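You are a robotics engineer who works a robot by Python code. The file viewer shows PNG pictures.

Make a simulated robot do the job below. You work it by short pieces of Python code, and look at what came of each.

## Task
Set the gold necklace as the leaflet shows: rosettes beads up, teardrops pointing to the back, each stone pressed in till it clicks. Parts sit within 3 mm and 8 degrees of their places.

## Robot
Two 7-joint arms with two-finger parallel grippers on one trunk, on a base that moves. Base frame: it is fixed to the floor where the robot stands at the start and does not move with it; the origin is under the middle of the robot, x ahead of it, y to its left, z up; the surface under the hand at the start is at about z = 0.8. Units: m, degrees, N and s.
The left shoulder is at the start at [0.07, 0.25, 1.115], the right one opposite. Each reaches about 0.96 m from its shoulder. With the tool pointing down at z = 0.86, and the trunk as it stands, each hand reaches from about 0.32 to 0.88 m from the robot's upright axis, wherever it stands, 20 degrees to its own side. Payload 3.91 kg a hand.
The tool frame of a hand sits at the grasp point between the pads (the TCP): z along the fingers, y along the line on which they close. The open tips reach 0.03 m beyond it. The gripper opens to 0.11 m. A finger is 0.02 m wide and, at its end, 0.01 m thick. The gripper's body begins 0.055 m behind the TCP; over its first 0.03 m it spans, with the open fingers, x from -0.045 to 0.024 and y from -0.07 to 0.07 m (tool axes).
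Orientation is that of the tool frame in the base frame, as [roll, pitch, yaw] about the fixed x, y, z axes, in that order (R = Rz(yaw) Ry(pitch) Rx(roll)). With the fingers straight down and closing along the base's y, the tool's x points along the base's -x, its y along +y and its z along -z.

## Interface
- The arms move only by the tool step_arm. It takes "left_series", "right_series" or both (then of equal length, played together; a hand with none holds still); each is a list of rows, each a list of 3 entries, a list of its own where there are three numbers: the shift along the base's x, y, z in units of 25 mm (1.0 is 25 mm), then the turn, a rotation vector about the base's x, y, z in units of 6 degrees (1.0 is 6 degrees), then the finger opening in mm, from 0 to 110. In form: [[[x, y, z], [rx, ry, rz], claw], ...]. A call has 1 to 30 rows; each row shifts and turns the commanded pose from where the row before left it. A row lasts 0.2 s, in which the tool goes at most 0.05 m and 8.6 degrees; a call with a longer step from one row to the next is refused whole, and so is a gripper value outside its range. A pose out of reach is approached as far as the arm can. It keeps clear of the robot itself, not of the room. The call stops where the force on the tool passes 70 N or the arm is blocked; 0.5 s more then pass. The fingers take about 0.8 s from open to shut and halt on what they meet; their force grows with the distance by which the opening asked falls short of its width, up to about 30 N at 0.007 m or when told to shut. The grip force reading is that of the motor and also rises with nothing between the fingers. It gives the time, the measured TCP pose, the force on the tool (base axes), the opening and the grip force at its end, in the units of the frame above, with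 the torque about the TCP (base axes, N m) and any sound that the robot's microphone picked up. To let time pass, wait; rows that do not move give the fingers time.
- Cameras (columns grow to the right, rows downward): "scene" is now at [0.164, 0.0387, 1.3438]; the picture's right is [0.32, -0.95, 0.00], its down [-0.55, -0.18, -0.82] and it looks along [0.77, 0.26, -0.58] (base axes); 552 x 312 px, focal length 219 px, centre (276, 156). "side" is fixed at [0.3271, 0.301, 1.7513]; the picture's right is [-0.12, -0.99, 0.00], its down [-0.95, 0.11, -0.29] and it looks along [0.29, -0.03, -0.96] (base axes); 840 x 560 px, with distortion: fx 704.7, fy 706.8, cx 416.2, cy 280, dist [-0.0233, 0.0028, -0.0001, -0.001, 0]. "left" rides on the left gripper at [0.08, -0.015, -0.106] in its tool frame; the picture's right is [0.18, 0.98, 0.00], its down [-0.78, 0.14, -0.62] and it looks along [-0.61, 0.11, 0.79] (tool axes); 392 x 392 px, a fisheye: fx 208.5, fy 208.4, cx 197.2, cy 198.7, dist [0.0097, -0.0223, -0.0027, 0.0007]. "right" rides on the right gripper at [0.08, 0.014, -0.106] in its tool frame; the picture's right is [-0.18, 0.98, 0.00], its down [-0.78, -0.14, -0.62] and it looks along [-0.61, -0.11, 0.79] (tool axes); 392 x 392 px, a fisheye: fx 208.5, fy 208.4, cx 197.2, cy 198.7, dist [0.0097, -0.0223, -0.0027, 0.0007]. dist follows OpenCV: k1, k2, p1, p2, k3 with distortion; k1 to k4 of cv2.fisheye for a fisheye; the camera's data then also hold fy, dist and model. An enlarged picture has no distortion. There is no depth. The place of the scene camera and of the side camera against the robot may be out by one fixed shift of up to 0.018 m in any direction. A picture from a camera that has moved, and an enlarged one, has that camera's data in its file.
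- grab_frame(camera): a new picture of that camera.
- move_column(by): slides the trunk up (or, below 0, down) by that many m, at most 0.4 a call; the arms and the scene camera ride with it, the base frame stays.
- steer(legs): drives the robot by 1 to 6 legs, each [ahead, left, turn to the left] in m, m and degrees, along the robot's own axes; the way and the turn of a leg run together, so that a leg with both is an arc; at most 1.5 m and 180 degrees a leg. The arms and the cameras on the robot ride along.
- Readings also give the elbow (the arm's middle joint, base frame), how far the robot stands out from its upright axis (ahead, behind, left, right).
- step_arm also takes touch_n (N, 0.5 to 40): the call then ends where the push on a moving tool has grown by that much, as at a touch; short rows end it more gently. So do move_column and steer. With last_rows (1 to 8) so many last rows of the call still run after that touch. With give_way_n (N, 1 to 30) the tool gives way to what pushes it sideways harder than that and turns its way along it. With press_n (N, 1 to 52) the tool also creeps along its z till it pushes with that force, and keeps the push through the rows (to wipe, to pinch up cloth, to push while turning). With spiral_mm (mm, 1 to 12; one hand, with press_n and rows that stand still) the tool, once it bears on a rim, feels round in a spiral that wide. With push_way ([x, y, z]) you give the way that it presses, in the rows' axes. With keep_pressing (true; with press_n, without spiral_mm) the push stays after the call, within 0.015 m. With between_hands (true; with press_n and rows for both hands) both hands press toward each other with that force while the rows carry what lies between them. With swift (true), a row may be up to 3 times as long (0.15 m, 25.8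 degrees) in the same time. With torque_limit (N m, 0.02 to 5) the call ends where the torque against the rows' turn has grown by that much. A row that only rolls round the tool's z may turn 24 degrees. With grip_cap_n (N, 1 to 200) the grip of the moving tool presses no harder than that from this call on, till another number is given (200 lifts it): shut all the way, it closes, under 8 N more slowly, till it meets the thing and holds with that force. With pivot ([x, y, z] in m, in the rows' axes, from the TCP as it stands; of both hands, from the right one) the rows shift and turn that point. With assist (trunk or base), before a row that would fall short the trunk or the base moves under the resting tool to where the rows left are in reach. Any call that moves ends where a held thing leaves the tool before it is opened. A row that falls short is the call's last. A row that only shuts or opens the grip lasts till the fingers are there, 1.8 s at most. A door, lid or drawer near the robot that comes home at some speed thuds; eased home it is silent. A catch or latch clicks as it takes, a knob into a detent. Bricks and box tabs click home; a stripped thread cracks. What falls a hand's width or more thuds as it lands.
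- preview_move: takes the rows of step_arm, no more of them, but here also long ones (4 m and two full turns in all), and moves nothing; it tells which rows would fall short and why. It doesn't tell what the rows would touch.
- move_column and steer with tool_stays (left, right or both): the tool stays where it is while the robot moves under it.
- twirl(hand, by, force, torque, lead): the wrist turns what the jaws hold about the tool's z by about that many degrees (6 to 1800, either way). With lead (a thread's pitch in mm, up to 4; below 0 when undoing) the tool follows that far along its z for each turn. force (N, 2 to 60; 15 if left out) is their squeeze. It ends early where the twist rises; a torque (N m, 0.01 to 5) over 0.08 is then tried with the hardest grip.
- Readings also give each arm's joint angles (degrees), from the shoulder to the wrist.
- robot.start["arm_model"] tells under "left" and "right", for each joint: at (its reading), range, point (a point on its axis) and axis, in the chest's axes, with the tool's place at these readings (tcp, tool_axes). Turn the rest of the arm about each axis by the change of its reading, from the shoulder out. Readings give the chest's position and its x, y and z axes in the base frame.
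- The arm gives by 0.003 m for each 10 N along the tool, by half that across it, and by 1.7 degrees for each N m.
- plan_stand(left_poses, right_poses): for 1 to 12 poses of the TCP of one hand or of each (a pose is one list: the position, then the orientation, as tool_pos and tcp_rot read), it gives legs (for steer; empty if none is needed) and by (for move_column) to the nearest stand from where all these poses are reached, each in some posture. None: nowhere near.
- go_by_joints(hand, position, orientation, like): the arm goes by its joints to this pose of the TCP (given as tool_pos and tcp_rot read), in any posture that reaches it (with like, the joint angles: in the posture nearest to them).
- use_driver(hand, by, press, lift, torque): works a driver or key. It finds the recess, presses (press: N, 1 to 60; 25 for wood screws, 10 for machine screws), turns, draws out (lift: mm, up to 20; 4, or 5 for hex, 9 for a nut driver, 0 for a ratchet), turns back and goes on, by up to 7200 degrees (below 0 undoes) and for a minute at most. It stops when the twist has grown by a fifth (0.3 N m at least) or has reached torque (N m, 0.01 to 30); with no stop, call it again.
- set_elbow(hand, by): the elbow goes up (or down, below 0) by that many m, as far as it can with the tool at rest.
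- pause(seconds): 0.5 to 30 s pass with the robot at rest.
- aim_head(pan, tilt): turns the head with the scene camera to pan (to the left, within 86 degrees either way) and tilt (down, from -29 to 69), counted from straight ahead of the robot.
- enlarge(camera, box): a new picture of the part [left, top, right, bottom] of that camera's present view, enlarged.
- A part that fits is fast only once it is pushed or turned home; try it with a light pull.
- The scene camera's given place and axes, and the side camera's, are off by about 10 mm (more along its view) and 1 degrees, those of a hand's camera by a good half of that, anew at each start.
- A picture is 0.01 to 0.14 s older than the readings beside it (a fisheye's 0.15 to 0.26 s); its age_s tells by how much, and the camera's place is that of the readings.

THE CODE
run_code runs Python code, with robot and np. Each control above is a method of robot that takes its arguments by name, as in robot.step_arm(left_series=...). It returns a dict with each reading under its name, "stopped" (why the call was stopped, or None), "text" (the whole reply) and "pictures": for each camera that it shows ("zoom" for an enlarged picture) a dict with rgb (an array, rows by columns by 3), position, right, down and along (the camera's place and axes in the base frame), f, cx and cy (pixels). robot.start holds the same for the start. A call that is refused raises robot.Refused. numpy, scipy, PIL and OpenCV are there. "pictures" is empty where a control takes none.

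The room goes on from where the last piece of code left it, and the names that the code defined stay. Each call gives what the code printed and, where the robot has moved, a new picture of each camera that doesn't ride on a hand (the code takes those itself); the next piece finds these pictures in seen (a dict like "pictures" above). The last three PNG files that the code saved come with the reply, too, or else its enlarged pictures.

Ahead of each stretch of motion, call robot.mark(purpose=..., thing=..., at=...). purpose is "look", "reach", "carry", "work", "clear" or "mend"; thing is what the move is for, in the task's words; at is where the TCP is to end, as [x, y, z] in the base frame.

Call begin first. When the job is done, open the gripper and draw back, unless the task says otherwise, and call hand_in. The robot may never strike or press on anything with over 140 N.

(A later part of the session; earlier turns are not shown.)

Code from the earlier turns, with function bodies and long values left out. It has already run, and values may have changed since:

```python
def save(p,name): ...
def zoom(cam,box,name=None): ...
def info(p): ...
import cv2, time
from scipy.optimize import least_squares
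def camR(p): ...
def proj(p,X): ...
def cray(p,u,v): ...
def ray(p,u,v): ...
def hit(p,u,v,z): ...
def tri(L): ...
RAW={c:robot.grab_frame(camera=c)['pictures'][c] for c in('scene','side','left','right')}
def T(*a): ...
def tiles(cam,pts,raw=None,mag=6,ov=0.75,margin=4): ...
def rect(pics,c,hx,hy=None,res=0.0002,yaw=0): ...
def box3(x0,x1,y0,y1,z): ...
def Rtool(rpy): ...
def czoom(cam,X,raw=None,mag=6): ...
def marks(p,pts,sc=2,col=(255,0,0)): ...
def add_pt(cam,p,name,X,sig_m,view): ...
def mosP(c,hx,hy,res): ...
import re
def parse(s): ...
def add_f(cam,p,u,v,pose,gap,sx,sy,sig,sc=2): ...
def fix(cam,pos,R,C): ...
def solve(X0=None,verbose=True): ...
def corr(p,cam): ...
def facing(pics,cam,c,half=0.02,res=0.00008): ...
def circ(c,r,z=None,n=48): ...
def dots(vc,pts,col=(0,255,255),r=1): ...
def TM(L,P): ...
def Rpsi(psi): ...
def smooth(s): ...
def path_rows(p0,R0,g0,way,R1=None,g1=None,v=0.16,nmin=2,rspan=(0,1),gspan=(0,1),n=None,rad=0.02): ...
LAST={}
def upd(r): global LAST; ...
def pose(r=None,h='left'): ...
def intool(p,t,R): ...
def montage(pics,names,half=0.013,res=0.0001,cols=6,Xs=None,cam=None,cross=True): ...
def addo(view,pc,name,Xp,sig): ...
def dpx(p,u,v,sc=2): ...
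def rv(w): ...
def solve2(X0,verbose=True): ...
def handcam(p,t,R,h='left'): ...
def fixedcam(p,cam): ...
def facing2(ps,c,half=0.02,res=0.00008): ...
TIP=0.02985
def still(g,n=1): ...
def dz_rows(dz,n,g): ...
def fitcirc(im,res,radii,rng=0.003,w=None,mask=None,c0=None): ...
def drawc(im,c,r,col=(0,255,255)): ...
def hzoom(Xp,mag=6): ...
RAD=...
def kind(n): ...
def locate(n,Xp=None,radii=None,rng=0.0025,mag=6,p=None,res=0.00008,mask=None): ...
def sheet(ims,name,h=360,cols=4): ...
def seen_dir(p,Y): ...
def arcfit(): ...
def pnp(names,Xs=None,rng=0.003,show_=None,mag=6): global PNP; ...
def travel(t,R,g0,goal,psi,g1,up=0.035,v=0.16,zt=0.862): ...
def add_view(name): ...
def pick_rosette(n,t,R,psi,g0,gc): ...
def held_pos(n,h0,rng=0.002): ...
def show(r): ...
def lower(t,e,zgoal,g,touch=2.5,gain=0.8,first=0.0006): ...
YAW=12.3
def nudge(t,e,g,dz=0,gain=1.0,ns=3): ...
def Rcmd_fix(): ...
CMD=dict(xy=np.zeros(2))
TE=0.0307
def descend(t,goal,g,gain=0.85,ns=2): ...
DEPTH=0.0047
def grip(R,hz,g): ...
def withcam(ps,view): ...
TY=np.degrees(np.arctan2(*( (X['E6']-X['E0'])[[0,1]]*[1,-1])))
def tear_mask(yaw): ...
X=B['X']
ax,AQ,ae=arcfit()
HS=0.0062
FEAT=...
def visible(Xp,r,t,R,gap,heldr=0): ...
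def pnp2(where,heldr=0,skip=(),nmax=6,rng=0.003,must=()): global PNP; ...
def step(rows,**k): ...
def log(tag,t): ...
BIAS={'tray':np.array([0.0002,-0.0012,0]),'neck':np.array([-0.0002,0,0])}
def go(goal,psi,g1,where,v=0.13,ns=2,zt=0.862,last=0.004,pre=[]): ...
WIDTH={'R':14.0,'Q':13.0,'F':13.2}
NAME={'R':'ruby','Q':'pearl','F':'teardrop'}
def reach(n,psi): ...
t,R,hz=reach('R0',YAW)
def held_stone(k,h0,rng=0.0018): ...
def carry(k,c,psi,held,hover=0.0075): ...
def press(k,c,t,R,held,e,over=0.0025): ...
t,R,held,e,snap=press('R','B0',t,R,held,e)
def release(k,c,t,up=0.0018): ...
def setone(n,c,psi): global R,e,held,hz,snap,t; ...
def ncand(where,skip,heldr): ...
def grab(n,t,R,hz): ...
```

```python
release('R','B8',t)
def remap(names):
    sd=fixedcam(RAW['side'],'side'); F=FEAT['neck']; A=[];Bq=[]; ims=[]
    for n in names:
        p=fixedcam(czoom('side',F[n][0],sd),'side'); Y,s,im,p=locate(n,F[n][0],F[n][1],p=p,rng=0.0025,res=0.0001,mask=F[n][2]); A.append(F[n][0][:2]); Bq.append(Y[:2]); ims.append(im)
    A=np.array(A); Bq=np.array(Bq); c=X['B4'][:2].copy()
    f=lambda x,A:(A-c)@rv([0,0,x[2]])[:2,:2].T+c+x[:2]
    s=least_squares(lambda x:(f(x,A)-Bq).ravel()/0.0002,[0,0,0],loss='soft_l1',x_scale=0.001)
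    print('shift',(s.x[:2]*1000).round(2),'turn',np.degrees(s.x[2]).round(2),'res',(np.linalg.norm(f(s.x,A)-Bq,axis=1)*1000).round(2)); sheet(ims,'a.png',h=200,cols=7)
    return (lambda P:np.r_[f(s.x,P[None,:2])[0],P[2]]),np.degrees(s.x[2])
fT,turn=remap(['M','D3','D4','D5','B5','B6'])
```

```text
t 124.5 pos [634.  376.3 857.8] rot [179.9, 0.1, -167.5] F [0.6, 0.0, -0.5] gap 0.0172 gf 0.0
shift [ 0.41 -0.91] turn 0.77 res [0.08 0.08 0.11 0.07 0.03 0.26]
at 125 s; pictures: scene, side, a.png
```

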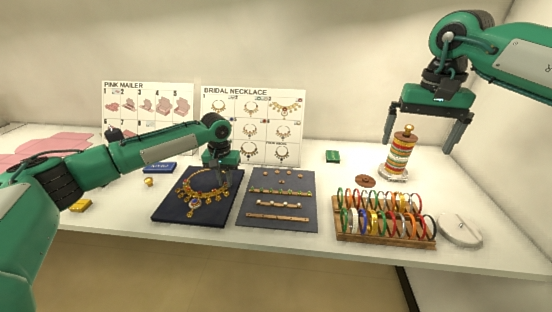

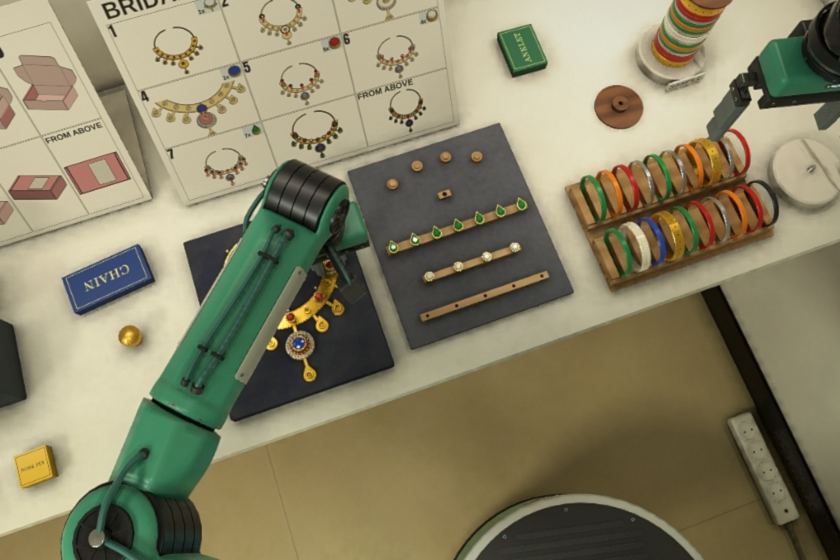

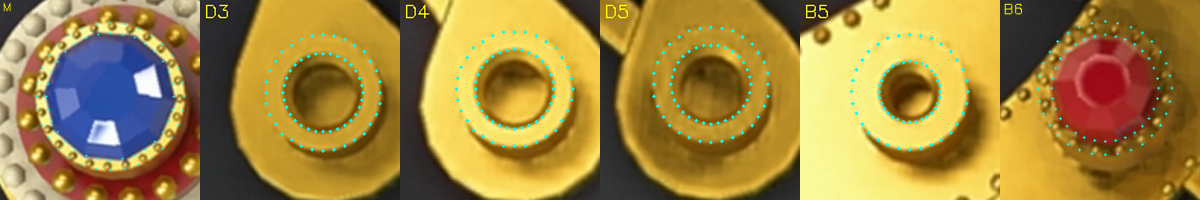

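```python
def apply_map(fT):
    for n in list(X):
        if re.fullmatch(r'[BDCT]\d|M',n): X[n]=fT(X[n])
    for n,(P,a,b) in list(FEAT['neck'].items()): FEAT['neck'][n]=(fT(P),a,b)
apply_map(fT); NYAW=np.degrees(ax[3])-180+turn; print(NYAW)
BIAS['neck']=np.array([-0.0009,-0.0007,0.001])
setone('Q3','B5',-48)
```

```text
13.098071123691035
== Q3 B5
t 128.6 pos [631.9 118.3 844.8] rot [-179.8, 0.1, 132.2] F [-1.2, -0.5, 1.0] gap 0.0203 gf 0.0
  pnp [631.13 119.59 845.19] true-read [-0.8  1.3  0.4] [ 0.01 -0.01 -0.03] {'Q3': 0.03, 'Q2': 0.03, 'F4': 0.03, 'Q1': 0.02, 'F3': 0.05, 'F2': 0.03}
  true-cmd Q3 [-1.1  -2.11  0.67]
  in tool [-0.12  0.37 25.12]
t 129.3 pos [632.1 119.4 847.2] rot [179.8, 0.2, 132.2] F [0.3, -0.5, 0.1] gap 0.0121 gf 25.6
  pnp [630.79 119.03 846.56] true-read [-1.3 -0.4 -0.6] [-0.02 -0.03  0.02] {'Q2': 0.19, 'F4': 0.08, 'F5': 0.06, 'Q1': 0.05, 'F3': 0.07, 'F2': 0.13}
  in tool [ 0.14  0.83 26.49]
t 133.0 pos [574.9 412.5 864.5] rot [179.8, 0.3, 132.2] F [-0.3, -0.2, 0.7] gap 0.0121 gf 25.5
  pnp [576.12 412.4  864.7 ] true-read [ 1.2 -0.1  0.2] [-0.01  0.01  0.11] {'B4': 0.11, 'B3': 0.01, 'M': 0.05, 'D4': 0.07, 'D2': 0.08, 'B2': 0.04}
  true-cmd B5 [-0.04 -0.64 -0.18]
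  held [-0.99  0.14 26.5 ] 2.91
  err [-1.88  0.73 -6.32]
Traceback (most recent call last):
  File "code60", line 8, in <module>
    setone('Q3','B5',-48)
    ~~~~~~^^^^^^^^^^^^^^^
  File "code55", line 12, in setone
    assert np.linalg.norm(held-h0)<0.0011 and np.median(PNP['err'])<0.0003,'held'
           ^^^^^^^^^^^^^^^^^^^^^^^^^^^^^^^^^^^^^^^^^^^^^^^^^^^^^^^^^^^^^^^
AssertionError: held
at 133 s; pictures: scene, side, b.png, c.png
```

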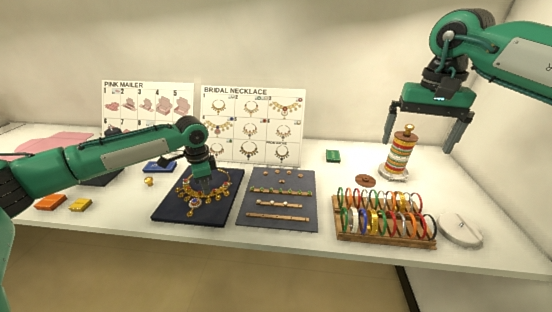

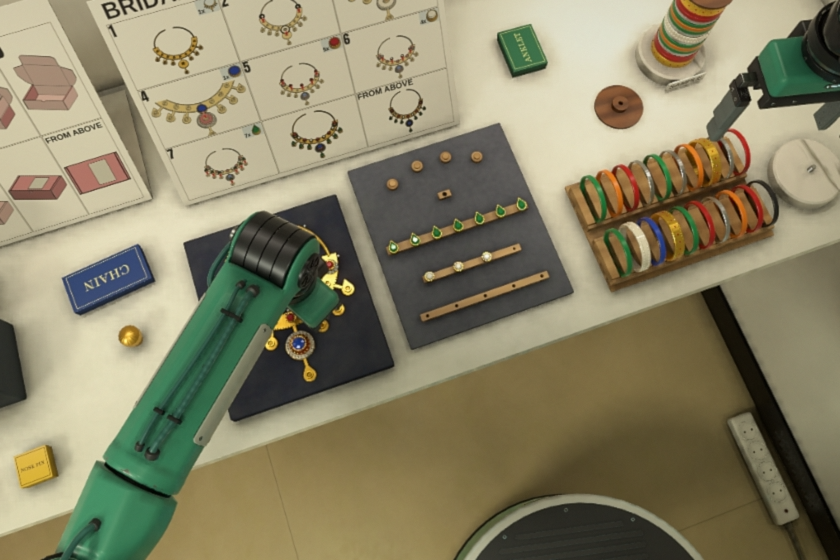

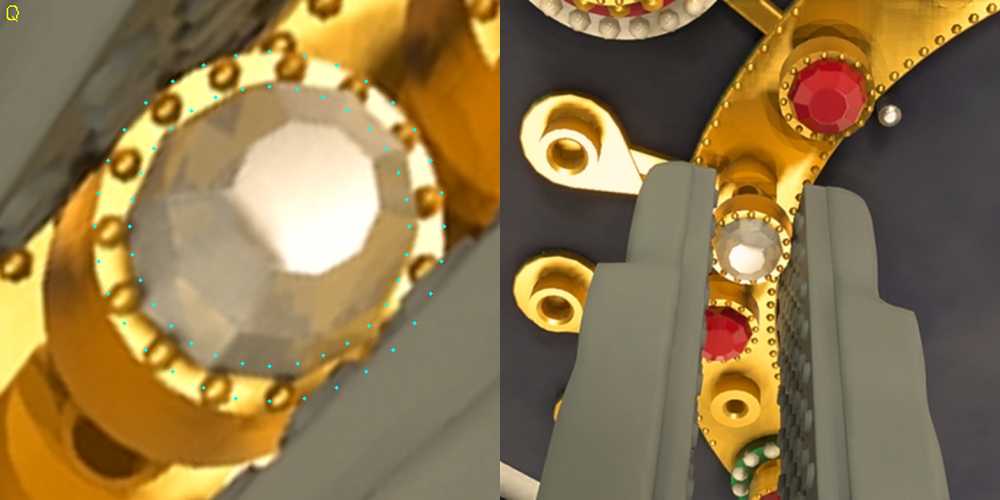

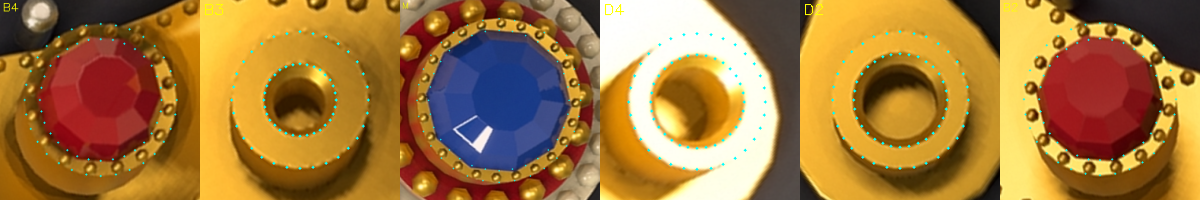

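```python
def tilt_check(k,h,p=None,H=0.0059):
    t,R=pose(); p=p or hzoom(t+R@h); c=t+R@(h+[0,0,H]); res=0.00005
    im,P=rect([p],c,RAD[k][0]+0.003,res=res); d=(p['position']-c)[:2]; d/=np.linalg.norm(d); dd=np.array([-d[1],-d[0]])
    cc,s=fitcirc(im,res,[RAD[k][0]],0.0012,mask=lambda a:np.cos(a)*dd[0]+np.sin(a)*dd[1]>0.6); im=im.copy(); drawc(im,cc,RAD[k][0]/res)
    off=(P(*cc)-c)@R; print('  base vs top',(off*1000).round(2),round(s,2)); return off,im
off,im=tilt_check('Q',held)
t_,R_=pose(); hh,im2,p=held_stone('Q',np.array([-0.0003,0,0.0252]))
sheet([im,im2,marks(p,[])],'b.png',h=500)
```

```text
base vs top [-0.11  0.05  0.  ] 2.48
  held [-0.11 -0.03 25.2 ] 3.24
at 133 s; pictures: b.png
```

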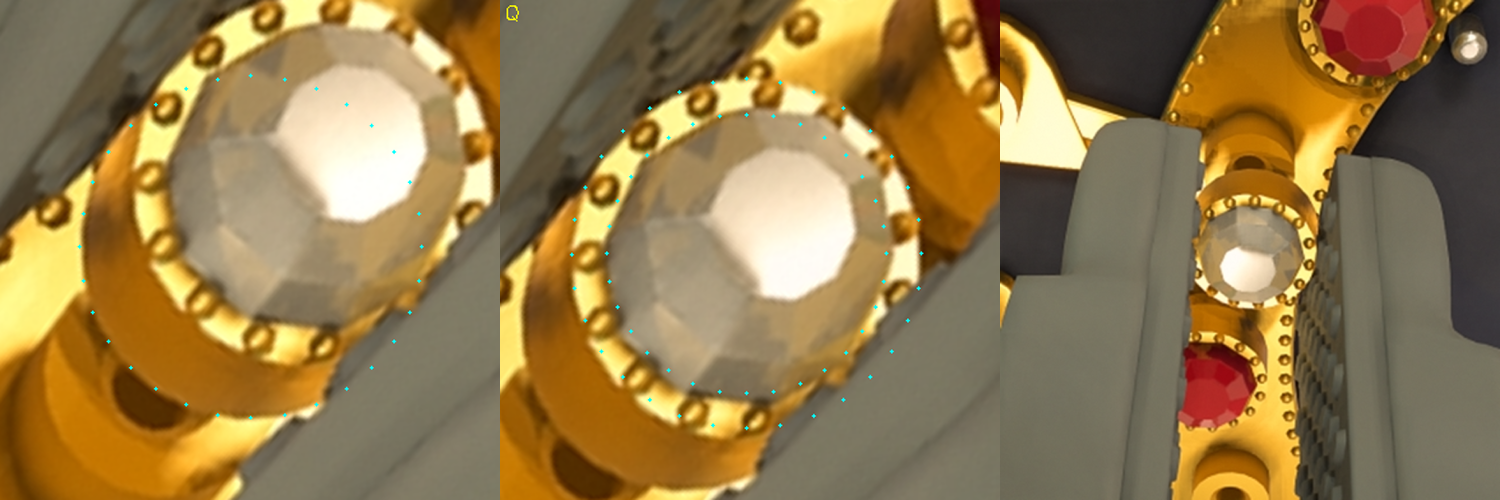

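```python
def refine(k,c,t,R,held,e,down=0.0015):
    g=CMD['g']; r=step([[[0.9*e[0]/.025,0.9*e[1]/.025,-down/.025],[0,0,0],g]]+still(g,3))
    t,R=pnp2('neck',heldr=0.008,skip=(c,)); log(c+' refined',t); e=X[c]+[0,0,HS]-(t+R@held); print('  err',(e*1000).round(2)); return t,R,e
held=np.array([-0.00025,0,0.0254]); e=X['B5']+[0,0,HS]-(t+R@held); print(e*1000)
t,R,e=refine('Q','B5',t,R,held,e)
if np.linalg.norm(e[:2])<0.001: t,R,held,e,snap=press('Q','B5',t,R,held,e)
```

```text
[-1.27197811  0.27498185 -7.41680001]
t 133.9 pos [573.6 412.  862.3] rot [179.8, 0.3, 132.2] F [-1.0, 0.9, 0.4] gap 0.0121 gf 25.4
  pnp [574.08 412.89 862.86] true-read [0.5 0.9 0.6] [-0.01  0.01  0.15] {'B4': 0.13, 'M': 0.07, 'B3': 0.04, 'D4': 0.1, 'D2': 0.14, 'B2': 0.08}
  true-cmd B5 refined [-0.94 -0.4  -0.52]
  err [ 0.77 -0.21 -5.57]
t 135.6 pos [575.2 412.2 856.5] rot [179.8, 0.2, 132.3] F [-0.6, 0.8, 2.1] gap 0.0118 gf 25.4
   >> ['heard: snap']
  pnp [574.99 412.47 856.98] true-read [-0.2  0.3  0.5] [-0.01  0.01  0.07] {'B4': 0.15, 'B3': 0.04, 'M': 0.04, 'D4': 0.06, 'D2': 0.07, 'B2': 0.03}
  true-cmd B5 pressed [-0.68 -0.64  1.67]
  held [-0.24  0.12 25.4 ] 2.92
  err [-0.2   0.09  0.31] SNAP
at 136 s; pictures: scene, side, b.png
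```

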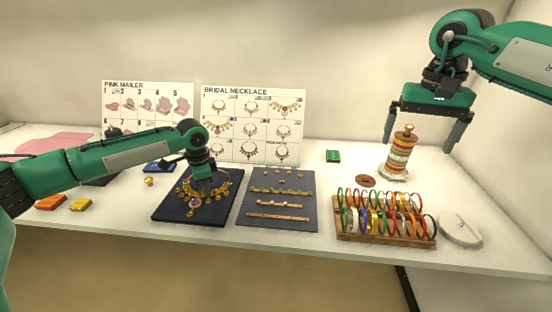

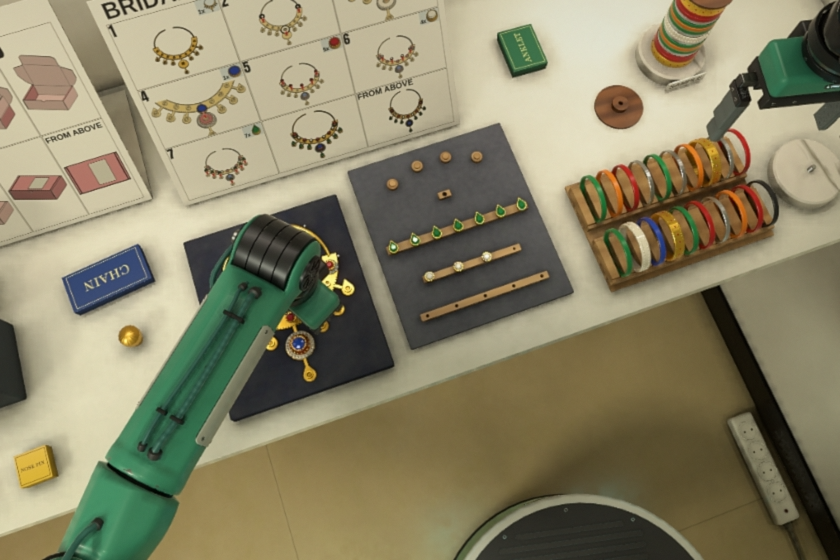

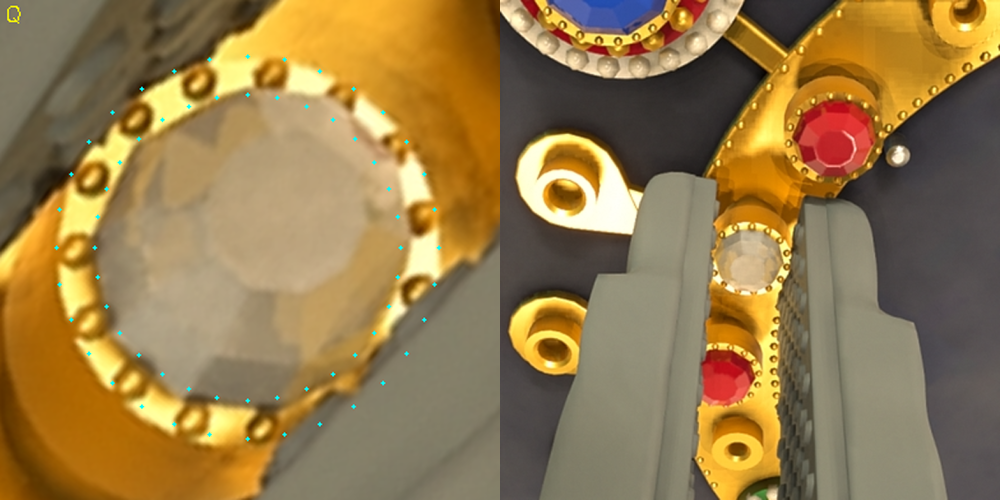

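```python
def grab(n,t,R,hz):
    g0=CMD['g']; gc=WIDTH[n[0]]-9; rows=[]; dz=hz[2]-(TE-DEPTH)
    d=R@[0.7*hz[0] if abs(hz[0])>0.0015 else 0,0.7*hz[1] if abs(hz[1])>0.0006 else 0,dz if (dz>0.0009 or dz<-0.0012) else 0]
    if np.linalg.norm(d)>0: rows=[[(d/.025).tolist(),[0,0,0],g0]]+(still(g0,1) if abs(d[2])>0.0005 else [])
    r=step(rows+still(gc,1))
    assert WIDTH[n[0]]-3.6<r['left_finger_gap']*1000<WIDTH[n[0]]+0.5 and r['left_finger_force']>12,'grip'
    z0=hz[2]+d[2]
    t,R=pnp2('tray',skip=(n,),heldr=0.007) if ncand('tray',(n,),0.007)>=2 else (t+0.8*d,R)
    hz=(X[n]-t)@R; print('  in tool',(hz*1000).round(2)); del FEAT['tray'][n]
    return t,R,np.array([hz[0],0,0.5*(hz[2]+min(z0,hz[2]))])
def setone(n,c,psi):
    global t,R,hz,held,e,snap
    k=n[0]; print('==',n,c)
    t,R,hz=reach(n,psi); assert abs(hz[0])<0.003 and abs(hz[1])<0.0025 and np.median(PNP['err'])<0.0003,'reach'
    t,R,held=grab(n,t,R,hz)
    h0=held.copy(); t,R,held,e=carry(k,c,psi,held)
    assert np.linalg.norm(held-h0)<0.0011 and np.median(PNP['err'])<0.0003,'held'
    assert np.linalg.norm(e[:2])<0.003,'far off'
    if np.linalg.norm(e[:2])>0.0013: t,R,e=refine(k,c,t,R,held,0.75*e)
    assert np.linalg.norm(e[:2])<0.0013,'still off'
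    t,R,held,e,snap=press(k,c,t,R,held,e)
    assert snap,'no snap'
release('Q','B5',t)
BIAS['neck']=np.array([-0.0008,-0.0006,0.0005])
setone('Q2','B7',-14)
```

```text
t 136.5 pos [575.5 411.7 857. ] rot [179.9, 0.2, 132.3] F [0.0, 0.8, 0.1] gap 0.0165 gf 0.0
== Q2 B7
t 139.8 pos [622.4 159.6 846.6] rot [179.9, 0.1, 165.8] F [0.3, 0.4, -0.2] gap 0.0206 gf 0.1
  pnp [622.33 159.44 846.59] true-read [-0.1 -0.2 -0. ] [ 0.04 -0.03 -0.04] {'Q2': 0.01, 'Q1': 0.04, 'Q0': 0.17, 'F2': 0.11, 'F1': 0.12, 'F0': 0.23}
  true-cmd Q2 [-0.88 -3.27  1.53]
  in tool [ 0.44  1.07 26.52]
t 140.5 pos [621.7 161.4 847.5] rot [-180.0, 0.1, 166.3] F [-1.3, 0.4, 0.5] gap 0.0115 gf 24.0
  pnp [621.72 161.28 847.02] true-read [ 0.  -0.1 -0.5] [ 0.03 -0.03 -0.06] {'Q1': 0.05, 'Q0': 0.16, 'F2': 0.14, 'F1': 0.29, 'F0': 0.29}
  in tool [-0.6  -0.52 26.94]
t 143.6 pos [609.8 380.4 866.2] rot [-180.0, 0.1, 166.3] F [-0.9, -0.4, 0.8] gap 0.0114 gf 24.0
  pnp [608.97 381.71 865.79] true-read [-0.8  1.3 -0.4] [-0.02 -0.01  0.07] {'B6': 0.18, 'D5': 0.04, 'B5': 0.06, 'D6': 0.14, 'D4': 0.12, 'B4': 0.02}
  true-cmd B7 [-1.45 -1.09  0.14]
  held [-0.77 -0.06 26.73] 3.11
  err [ 0.45  0.61 -7.14]
t 145.3 pos [609.5 381.8 857.4] rot [-180.0, 0.0, 166.3] F [-1.1, 1.6, 2.0] gap 0.0114 gf 23.9
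   >> ['heard: snap']
  pnp [609.91 382.23 857.68] true-read [0.4 0.4 0.3] [-0.02 -0.01 -0.12] {'B6': 0.18, 'D5': 0.05, 'B5': 0.05, 'D6': 0.13, 'D4': 0.08, 'B4': 0.02}
  true-cmd B7 pressed [-0.89 -1.09  1.68]
  held [-0.87  0.   26.73] 3.19
  err [-0.56  0.04  0.97] SNAP
at 145 s; pictures: scene, side, c.png, b.png
```

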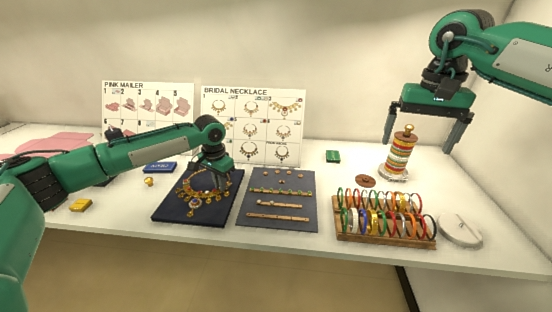

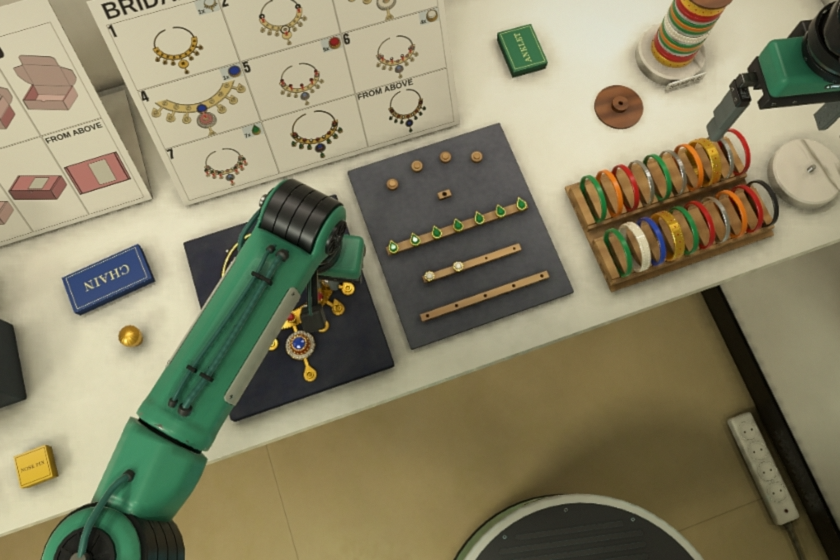

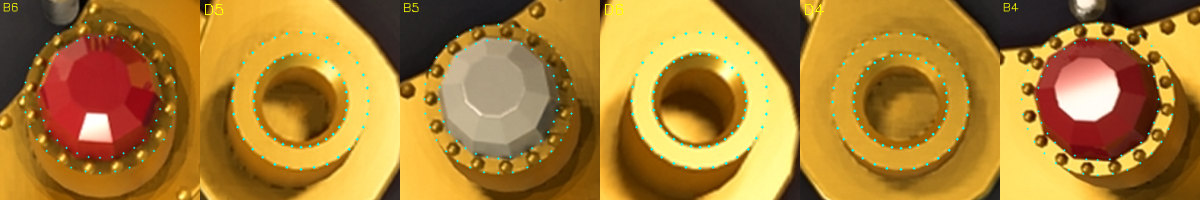

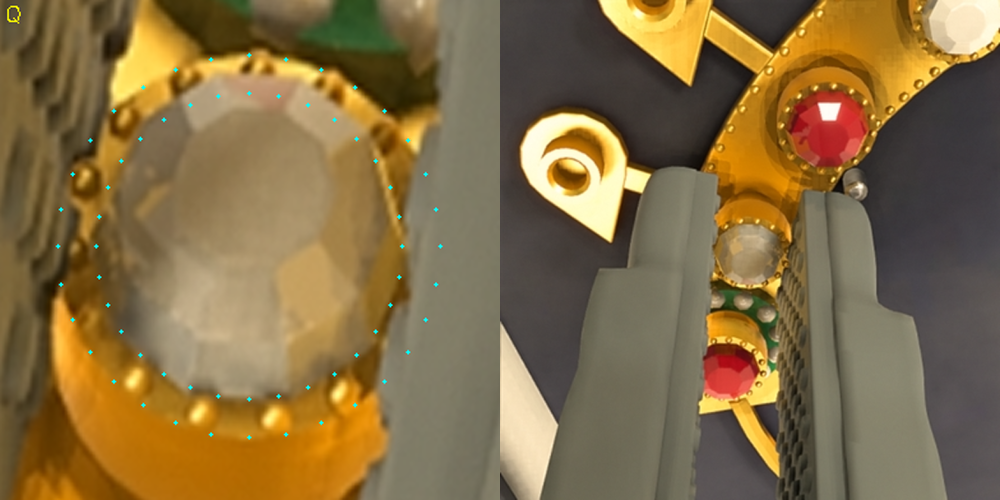

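```python
release('Q','B7',t)
BIAS['neck']=np.array([-0.0006,-0.0004,0.0003]); BIAS['tray']=np.array([-0.0008,-0.002,0.0013])
setone('Q1','B1',40)
```

```text
t 146.2 pos [610.6 382.2 858. ] rot [-180.0, 0.0, 166.3] F [0.3, 0.4, 0.3] gap 0.0169 gf 0.1
== Q1 B1
t 150.0 pos [612.2 201.  845.7] rot [179.9, 0.3, -140.1] F [0.0, -0.1, 0.2] gap 0.0206 gf 0.2
  pnp [611.52 201.7  846.87] true-read [-0.7  0.7  1.2] [ 0.   -0.02  0.04] {'Q1': 0.11, 'F3': 0.11, 'F4': 0.05, 'F5': 0.06}
  true-cmd Q1 [-2.36 -1.98  2.08]
  in tool [-1.03 -1.06 26.79]
t 150.7 pos [614.3 202.8 847. ] rot [179.8, 0.3, -140.1] F [-0.3, 0.6, 0.3] gap 0.0115 gf 25.2
  pnp [613.63 201.69 846.72] true-read [-0.7 -1.1 -0.3] [-0.    0.   -0.01] {'F3': 0.0, 'F4': 0.0, 'F5': 0.01}
  in tool [ 0.58  0.25 26.63]
t 154.4 pos [583.8 500.1 866.8] rot [179.8, 0.3, -140.1] F [-0.2, 0.8, -0.6] gap 0.0115 gf 24.7
  pnp [583.73 500.59 866.1 ] true-read [-0.1  0.5 -0.7] [ 0.    0.   -0.15] {'B2': 0.05, 'D1': 0.04, 'B3': 0.05, 'D0': 0.02, 'D2': 0.01, 'B4': 0.01}
  true-cmd B1 [ 0.02 -0.53  0.36]
  held [-1.000e-02 -6.000e-02  2.663e+01] 2.81
  err [-1.15 -0.35 -7.56]
t 156.1 pos [581.6 499.8 857.4] rot [179.9, 0.2, -140.0] F [-1.0, 2.4, 2.9] gap 0.0115 gf 25.4
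   >> ['heard: snap']
  pnp [582.75 500.54 857.72] true-read [1.2 0.7 0.3] [ 0.01 -0.   -0.39] {'B2': 0.09, 'D1': 0.04, 'B3': 0.05, 'D0': 0.05, 'D2': 0.01, 'B4': 0.03}
  true-cmd B1 pressed [ 0.01 -0.28  2.04]
  held [-0.11 -0.1  26.63] 3.21
  err [-0.27 -0.28  0.82] SNAP
at 156 s; pictures: scene, side, c.png, b.png
```

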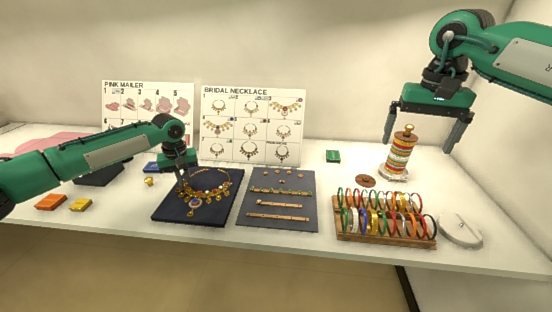

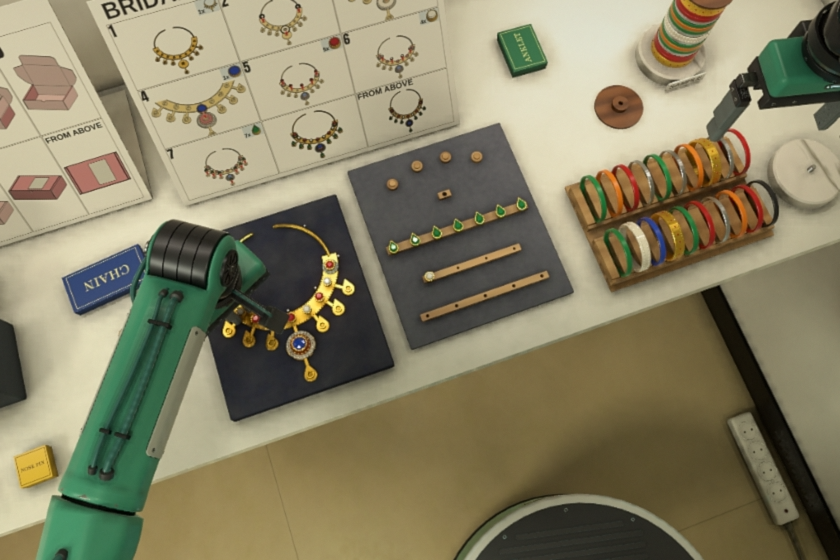

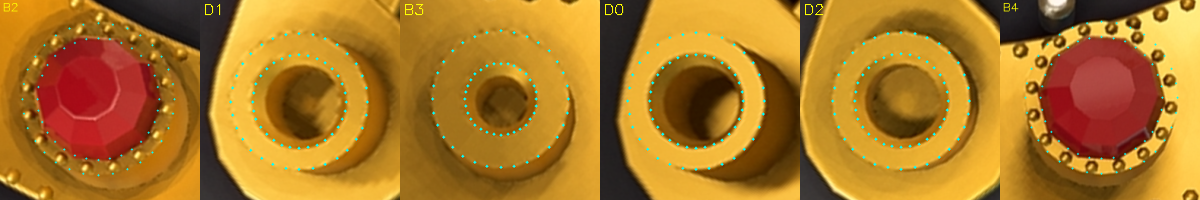

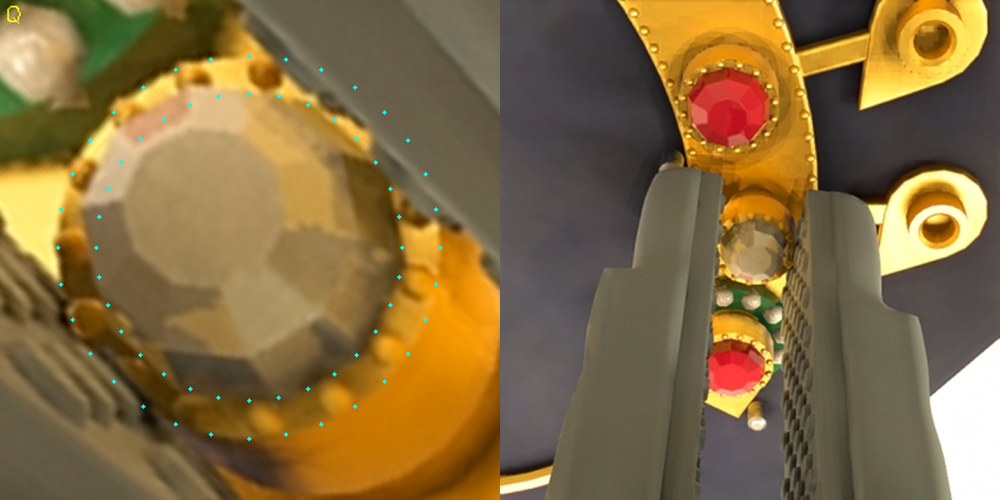

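```python
release('Q','B1',t)
BIAS['tray']=np.array([-0.001,-0.0016,0.0016])
setone('Q0','B3',73)
```

```text
t 156.8 pos [583.5 498.2 858.4] rot [179.8, 0.1, -140.0] F [0.0, -0.2, 0.1] gap 0.0176 gf 0.1
== Q0 B3
t 160.3 pos [605.3 242.6 845.5] rot [-179.7, 0.2, -106.8] F [-0.4, 0.8, 0.6] gap 0.0205 gf 0.0
  pnp [604.11 242.52 845.36] true-read [-1.2 -0.1 -0.1] [ 0.01 -0.01  0.  ] {'Q0': 0.08, 'F2': 0.05, 'F1': 0.11, 'F3': 0.07}
  true-cmd Q0 [-0.74 -1.77  0.88]
  in tool [1.000e-02 4.300e-01 2.528e+01]
t 160.9 pos [605.4 242.7 845.6] rot [-179.7, 0.2, -106.8] F [-0.2, -0.1, 0.2] gap 0.0119 gf 21.3
  pnp [604.09 242.64 845.47] true-read [-1.3 -0.1 -0.1] [ 0.01  0.   -0.03] {'F2': 0.03, 'F1': 0.06, 'F3': 0.02}
  in tool [ 0.12  0.37 25.39]
t 164.0 pos [564.2 458.1 865.8] rot [-180.0, 0.4, -106.8] F [-0.2, 0.5, 0.3] gap 0.0119 gf 21.3
  pnp [564.74 458.2  865.66] true-read [ 0.5  0.1 -0.1] [ 0.02  0.01 -0.44] {'B4': 0.13, 'B5': 0.07, 'M': 0.01, 'D2': 0.09, 'D4': 0.09, 'B6': 0.03}
  true-cmd B3 [-0.18 -0.01  1.24]
  held [-0.21 -0.04 25.34] 3.42
  err [-0.23 -0.94 -8.41]
t 165.7 pos [564.5 455.9 856.9] rot [-180.0, 0.5, -106.8] F [-1.7, 1.0, 5.4] gap 0.0119 gf 21.1
   >> ['heard: snap']
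  pnp [564.58 457.54 856.69] true-read [ 0.1  1.6 -0.2] [ 0.    0.01 -0.57] {'B4': 0.07, 'B5': 0.08, 'M': 0.08, 'D2': 0.02, 'D4': 0.11, 'B6': 0.02}
  true-cmd B3 pressed [-0.15  0.13  3.18]
  held [-0.2  -0.05 25.34] 3.41
  err [-0.09 -0.31  0.56] SNAP
at 166 s; pictures: scene, side, c.png, b.png
```

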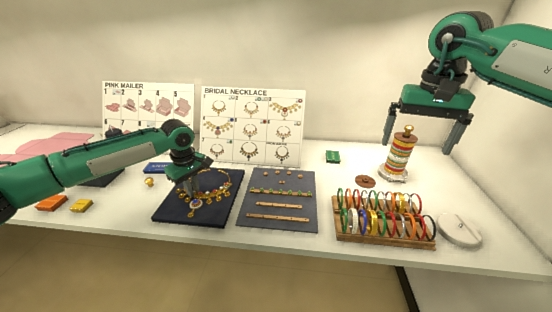

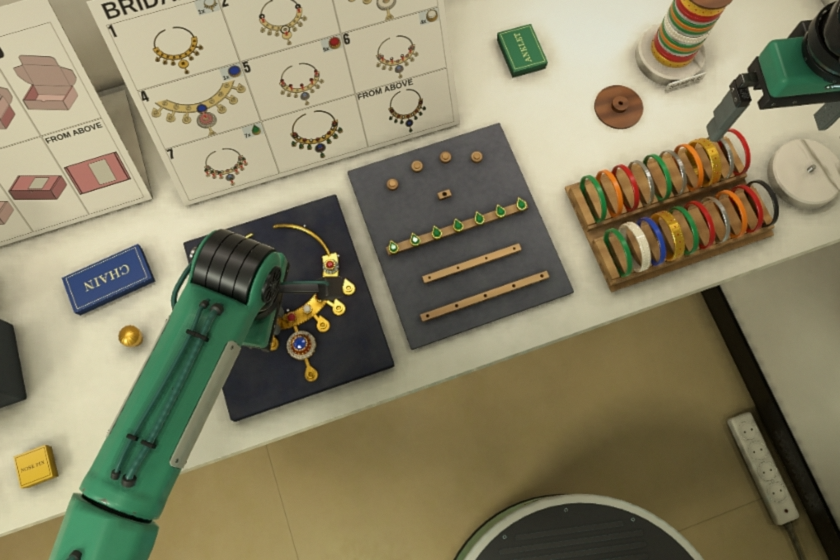

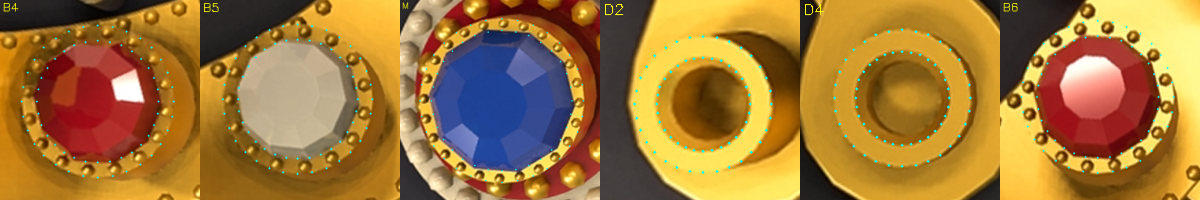

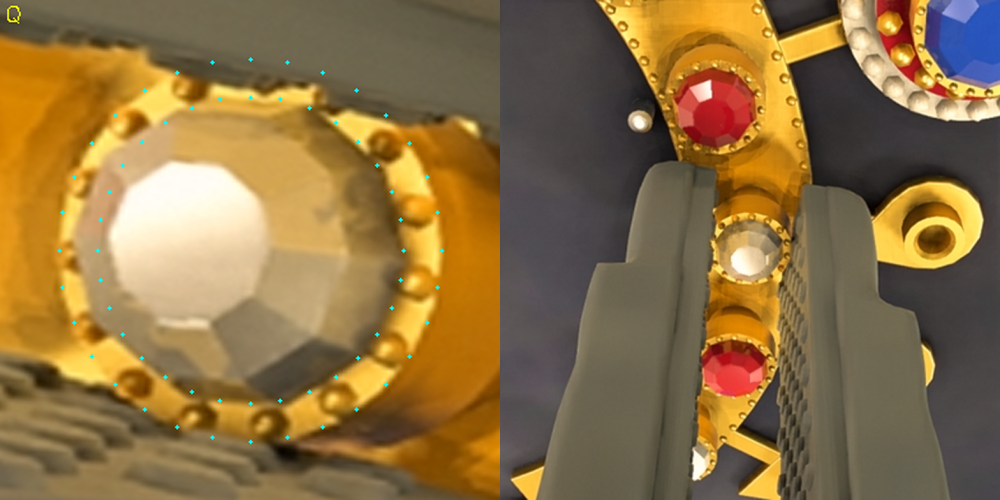

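```python
release('Q','B3',t)
fT,turn=remap(['M','D3','D4','D5','D6','B8'])
apply_map(fT); NYAW+=turn; ax2,_,_=arcfit(); print('yaw',NYAW,'centre moved',(ax2[:2]-ax[:2])*1000)
u=np.array([np.cos(np.radians(NYAW)),np.sin(np.radians(NYAW))]); v=np.array([-u[1],u[0]])
for d in('D0','D1','D2','D3','D4','D5','D6'):
    out=[]
    for n in ['B%d'%i for i in range(9)]+['M']+['D%d'%i for i in range(7)]:
        if n==d: continue
        q=(X[n]-X[d])[:2]; a,b=q@u*1000+1.5,abs(q@v)*1000; rr=14.2 if n=='M' else 7
        out.append((round(np.hypot(max(abs(a)-10,0),max(b-18.6,0))-rr,1),n))
    print(d,sorted(out)[:3])
```

```text
t 166.6 pos [565.1 457.2 855.3] rot [179.9, 0.5, -106.8] F [0.1, 0.5, 0.5] gap 0.0166 gf 0.2
shift [-0.34 -1.25] turn 0.47 res [0.06 0.12 0.08 0.06 0.06 0.13]
yaw 13.573062407813705 centre moved [-0.29686963 -0.5597234 ]
D0 [(np.float64(2.9), 'B1'), (np.float64(3.8), 'D1'), (np.float64(14.4), 'B2')]
D1 [(np.float64(2.0), 'D2'), (np.float64(6.7), 'D0'), (np.float64(6.9), 'B2')]
D2 [(np.float64(3.2), 'M'), (np.float64(3.4), 'D1'), (np.float64(11.0), 'B3')]
D3 [(np.float64(19.3), 'M'), (np.float64(44.7), 'D2'), (np.float64(44.7), 'D4')]
D4 [(np.float64(3.2), 'M'), (np.float64(3.4), 'D5'), (np.float64(10.9), 'B5')]
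D5 [(np.float64(2.0), 'D4'), (np.float64(6.7), 'D6'), (np.float64(6.9), 'B6')]
D6 [(np.float64(2.9), 'B7'), (np.float64(3.8), 'D5'), (np.float64(14.5), 'B6')]
at 167 s; pictures: scene, side, a.png
```

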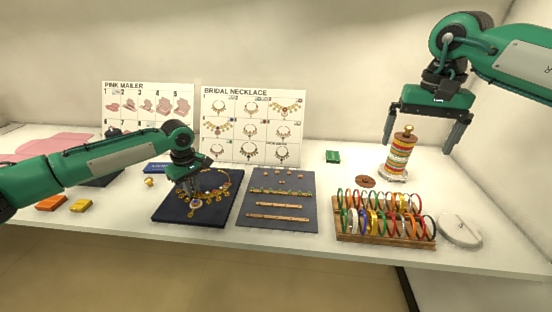

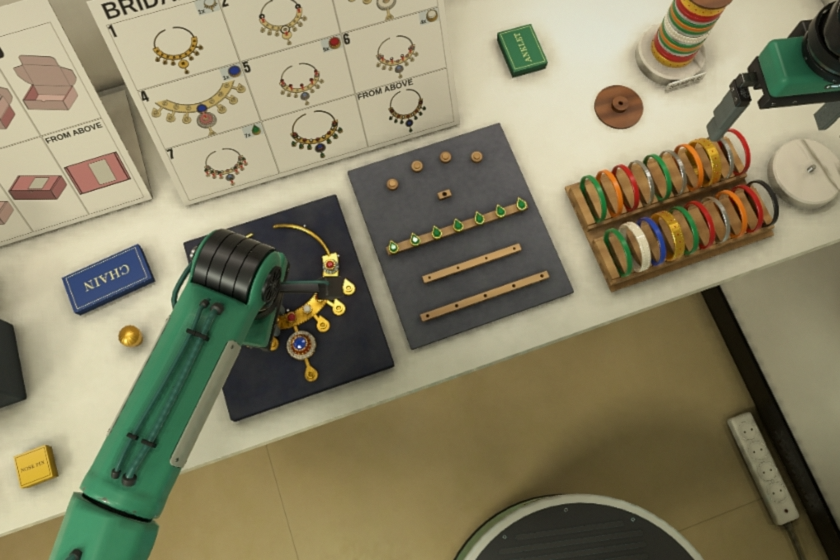

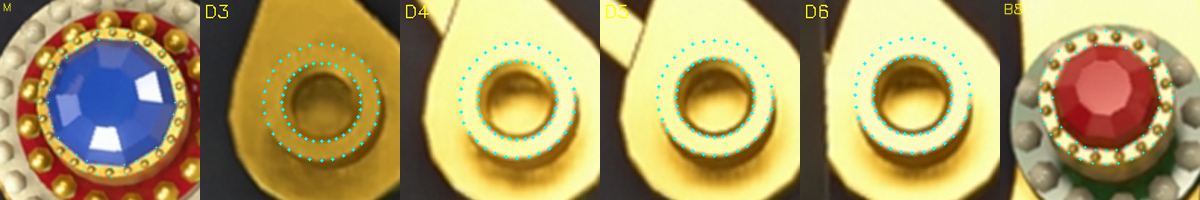

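```python
def reach(n,psi,back=0.0):
    goal=X[n]+[0,0,TE-DEPTH]+Rpsi(psi)@[back,0,0]
    robot.mark(purpose='reach',thing=NAME[n[0]],at=goal.tolist())
    r=go(goal,psi,WIDTH[n[0]]+(7 if n[0]=='F' else 8),'tray')
    t,R=pnp2('tray',must=(n,)); d=log(n,t); BIAS['tray']=0.4*BIAS['tray']+0.6*d
    hz=(X[n]-t)@R; print('  in tool',(hz*1000).round(2)); return t,R,hz
BIAS['tray']=np.array([-0.0008,-0.0016,0.0012]); BIAS['neck']=np.array([-0.0004,-0.0006,0.0005])
t,R,hz=reach('F0',TY,0.001)
ims=[marks(hzoom(t+R@[0,0,TIP-.003],5),[])]
for n in('Q0','R0'):
    c=X[n]-[0,0,0.0059]; im,P=rect([hzoom(c)],c,0.008,res=0.00004); im=im.copy(); drawc(im,((im.shape[0]-1)/2,)*2,0.002/0.00004); ims.append(im)
sheet(ims,'b.png',h=500)
```

```text
t 170.6 pos [649.2 287.2 846.3] rot [179.8, 0.0, -167.1] F [-0.6, -0.1, 0.6] gap 0.0196 gf 0.1
  pnp [649.15 286.97 846.18] true-read [-0.1 -0.2 -0.1] [-0.04 -0.01  0.02] {'F0': 0.07, 'F2': 0.18, 'F3': 0.08, 'F4': 0.23}
  true-cmd F0 [-1.01 -1.46  1.37]
  in tool [-1.17 -0.26 26.17]
at 171 s; pictures: scene, side, b.png
```

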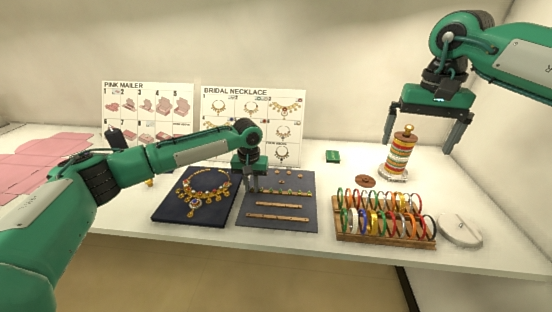

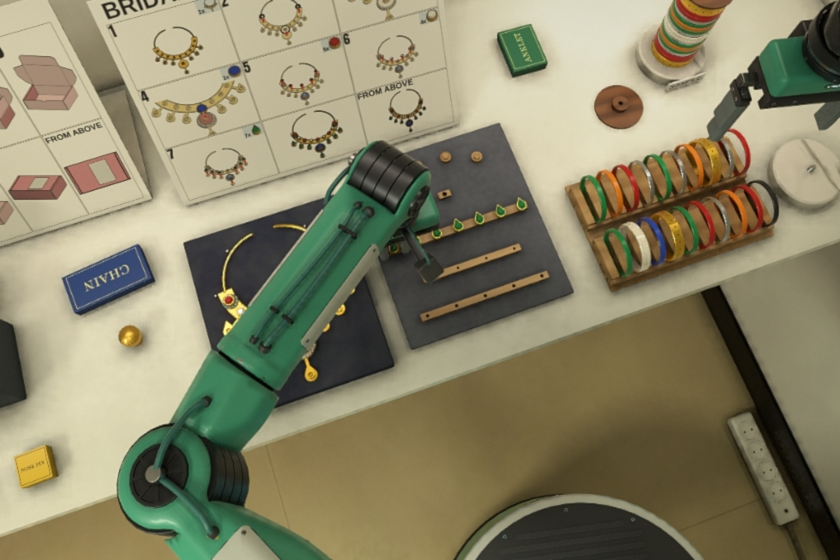

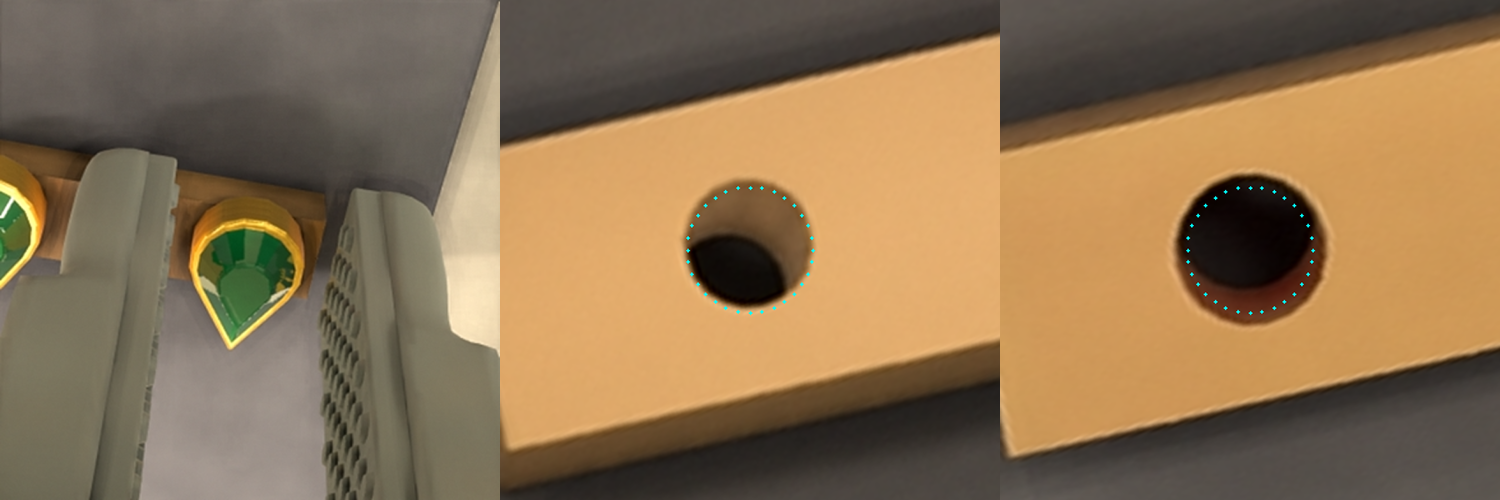

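```python
for i in range(4): FEAT['tray']['hQ%d'%i]=(X['Q%d'%i]-[0,0,.0059],[.00205],None)
for i in range(5): FEAT['tray']['hR%d'%i]=(X['R%d'%i]-[0,0,.0059],[.0024],None)
def tear_angle(p,c,yaw0,span=20):
    """direction of the point, degrees, in the picture's frame of the map"""
    res=0.00005; im,P=rect([p],c,0.015,res=res); s=(im.shape[0]-1)/2
    f=cv2.GaussianBlur(np.sqrt(im.astype(np.float32)),(0,0),2); gx=cv2.Sobel(f,cv2.CV_32F,1,0); gy=cv2.Sobel(f,cv2.CV_32F,0,1)
    def outline(yaw,r,Lt):
        d=np.array([-np.sin(np.radians(yaw)),-np.cos(np.radians(yaw))]); n=np.array([-d[1],d[0]]); ca=r/Lt; sa=np.sqrt(1-ca*ca); pts=[];ns=[]
        for sg in(1,-1):
            nn=ca*d+sg*sa*n
            for w in np.linspace(0.1,0.95,20): pts.append(((1-w)*r*nn+w*Lt*d)/res+s); ns.append(nn)
        return np.array(pts,np.float32),np.array(ns)
    best=[]
    for yaw in np.arange(yaw0-span,yaw0+span,0.25):
        pts,ns=outline(yaw,.00655,.0124); GX=cv2.remap(gx,pts[None,:,0],pts[None,:,1],cv2.INTER_LINEAR)[0]; GY=cv2.remap(gy,pts[None,:,0],pts[None,:,1],cv2.INTER_LINEAR)[0]
        pm=(pts-ns*0.0004/res).astype(np.float32); col=cv2.remap(f,pm[None,:,0],pm[None,:,1],cv2.INTER_LINEAR)[0]
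        po=(pts+ns*0.0004/res).astype(np.float32); pi_=(pts-ns*0.0013/res).astype(np.float32); ci=cv2.remap(f,pi_[None,:,0],pi_[None,:,1],cv2.INTER_LINEAR)[0]
        best.append((np.sqrt(np.linalg.norm(GX*ns[:,:1]+GY*ns[:,1:],axis=1)).mean()+0.3*(col[:,0]-ci[:,0]).mean(),yaw))
    yaw=max(best)[1]; im=im.copy()
    for q in outline(yaw,.00655,.0124)[0]: cv2.circle(im,(int(round(q[0])),int(round(q[1]))),1,(0,255,255),-1)
    drawc(im,(s,s),.0066/res); return yaw,im
def tear_in_hand(h):
    t,R=pose(); psi=np.degrees(np.arctan2(-R[1,0],-R[0,0])); yaw,im=tear_angle(hzoom(t+R@h),t+R@h,psi); print('  point vs pads',round(yaw-psi,1)); return yaw-psi,im
h_,_,_=held_stone('F',np.array([hz[0],hz[1],hz[2]])); a0,im0=tear_in_hand(h_)
t,R,held=grab('F0',t,R,hz)
h_,_,_=held_stone('F',held); a1,im1=tear_in_hand(h_)
sheet([im0,im1],'a.png',h=600)
```

```text
held [-1.43 -0.47 26.17] 3.83
  point vs pads -1.0
t 171.2 pos [649.1 287.3 846.2] rot [179.9, 0.5, -167.0] F [0.7, -0.4, -0.2] gap 0.0127 gf 27.6
  pnp [648.72 287.1  846.43] true-read [-0.4 -0.2  0.2] [-0.04 -0.03 -0.07] {'F1': 0.06, 'hQ0': 0.04, 'F2': 0.05, 'hQ1': 0.13, 'F3': 0.06, 'F4': 0.21}
  in tool [-1.32 -0.44 26.43]
  held [-1.44 -0.   26.3 ] 3.92
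  point vs pads -3.2
at 171 s; pictures: scene, side, a.png
```

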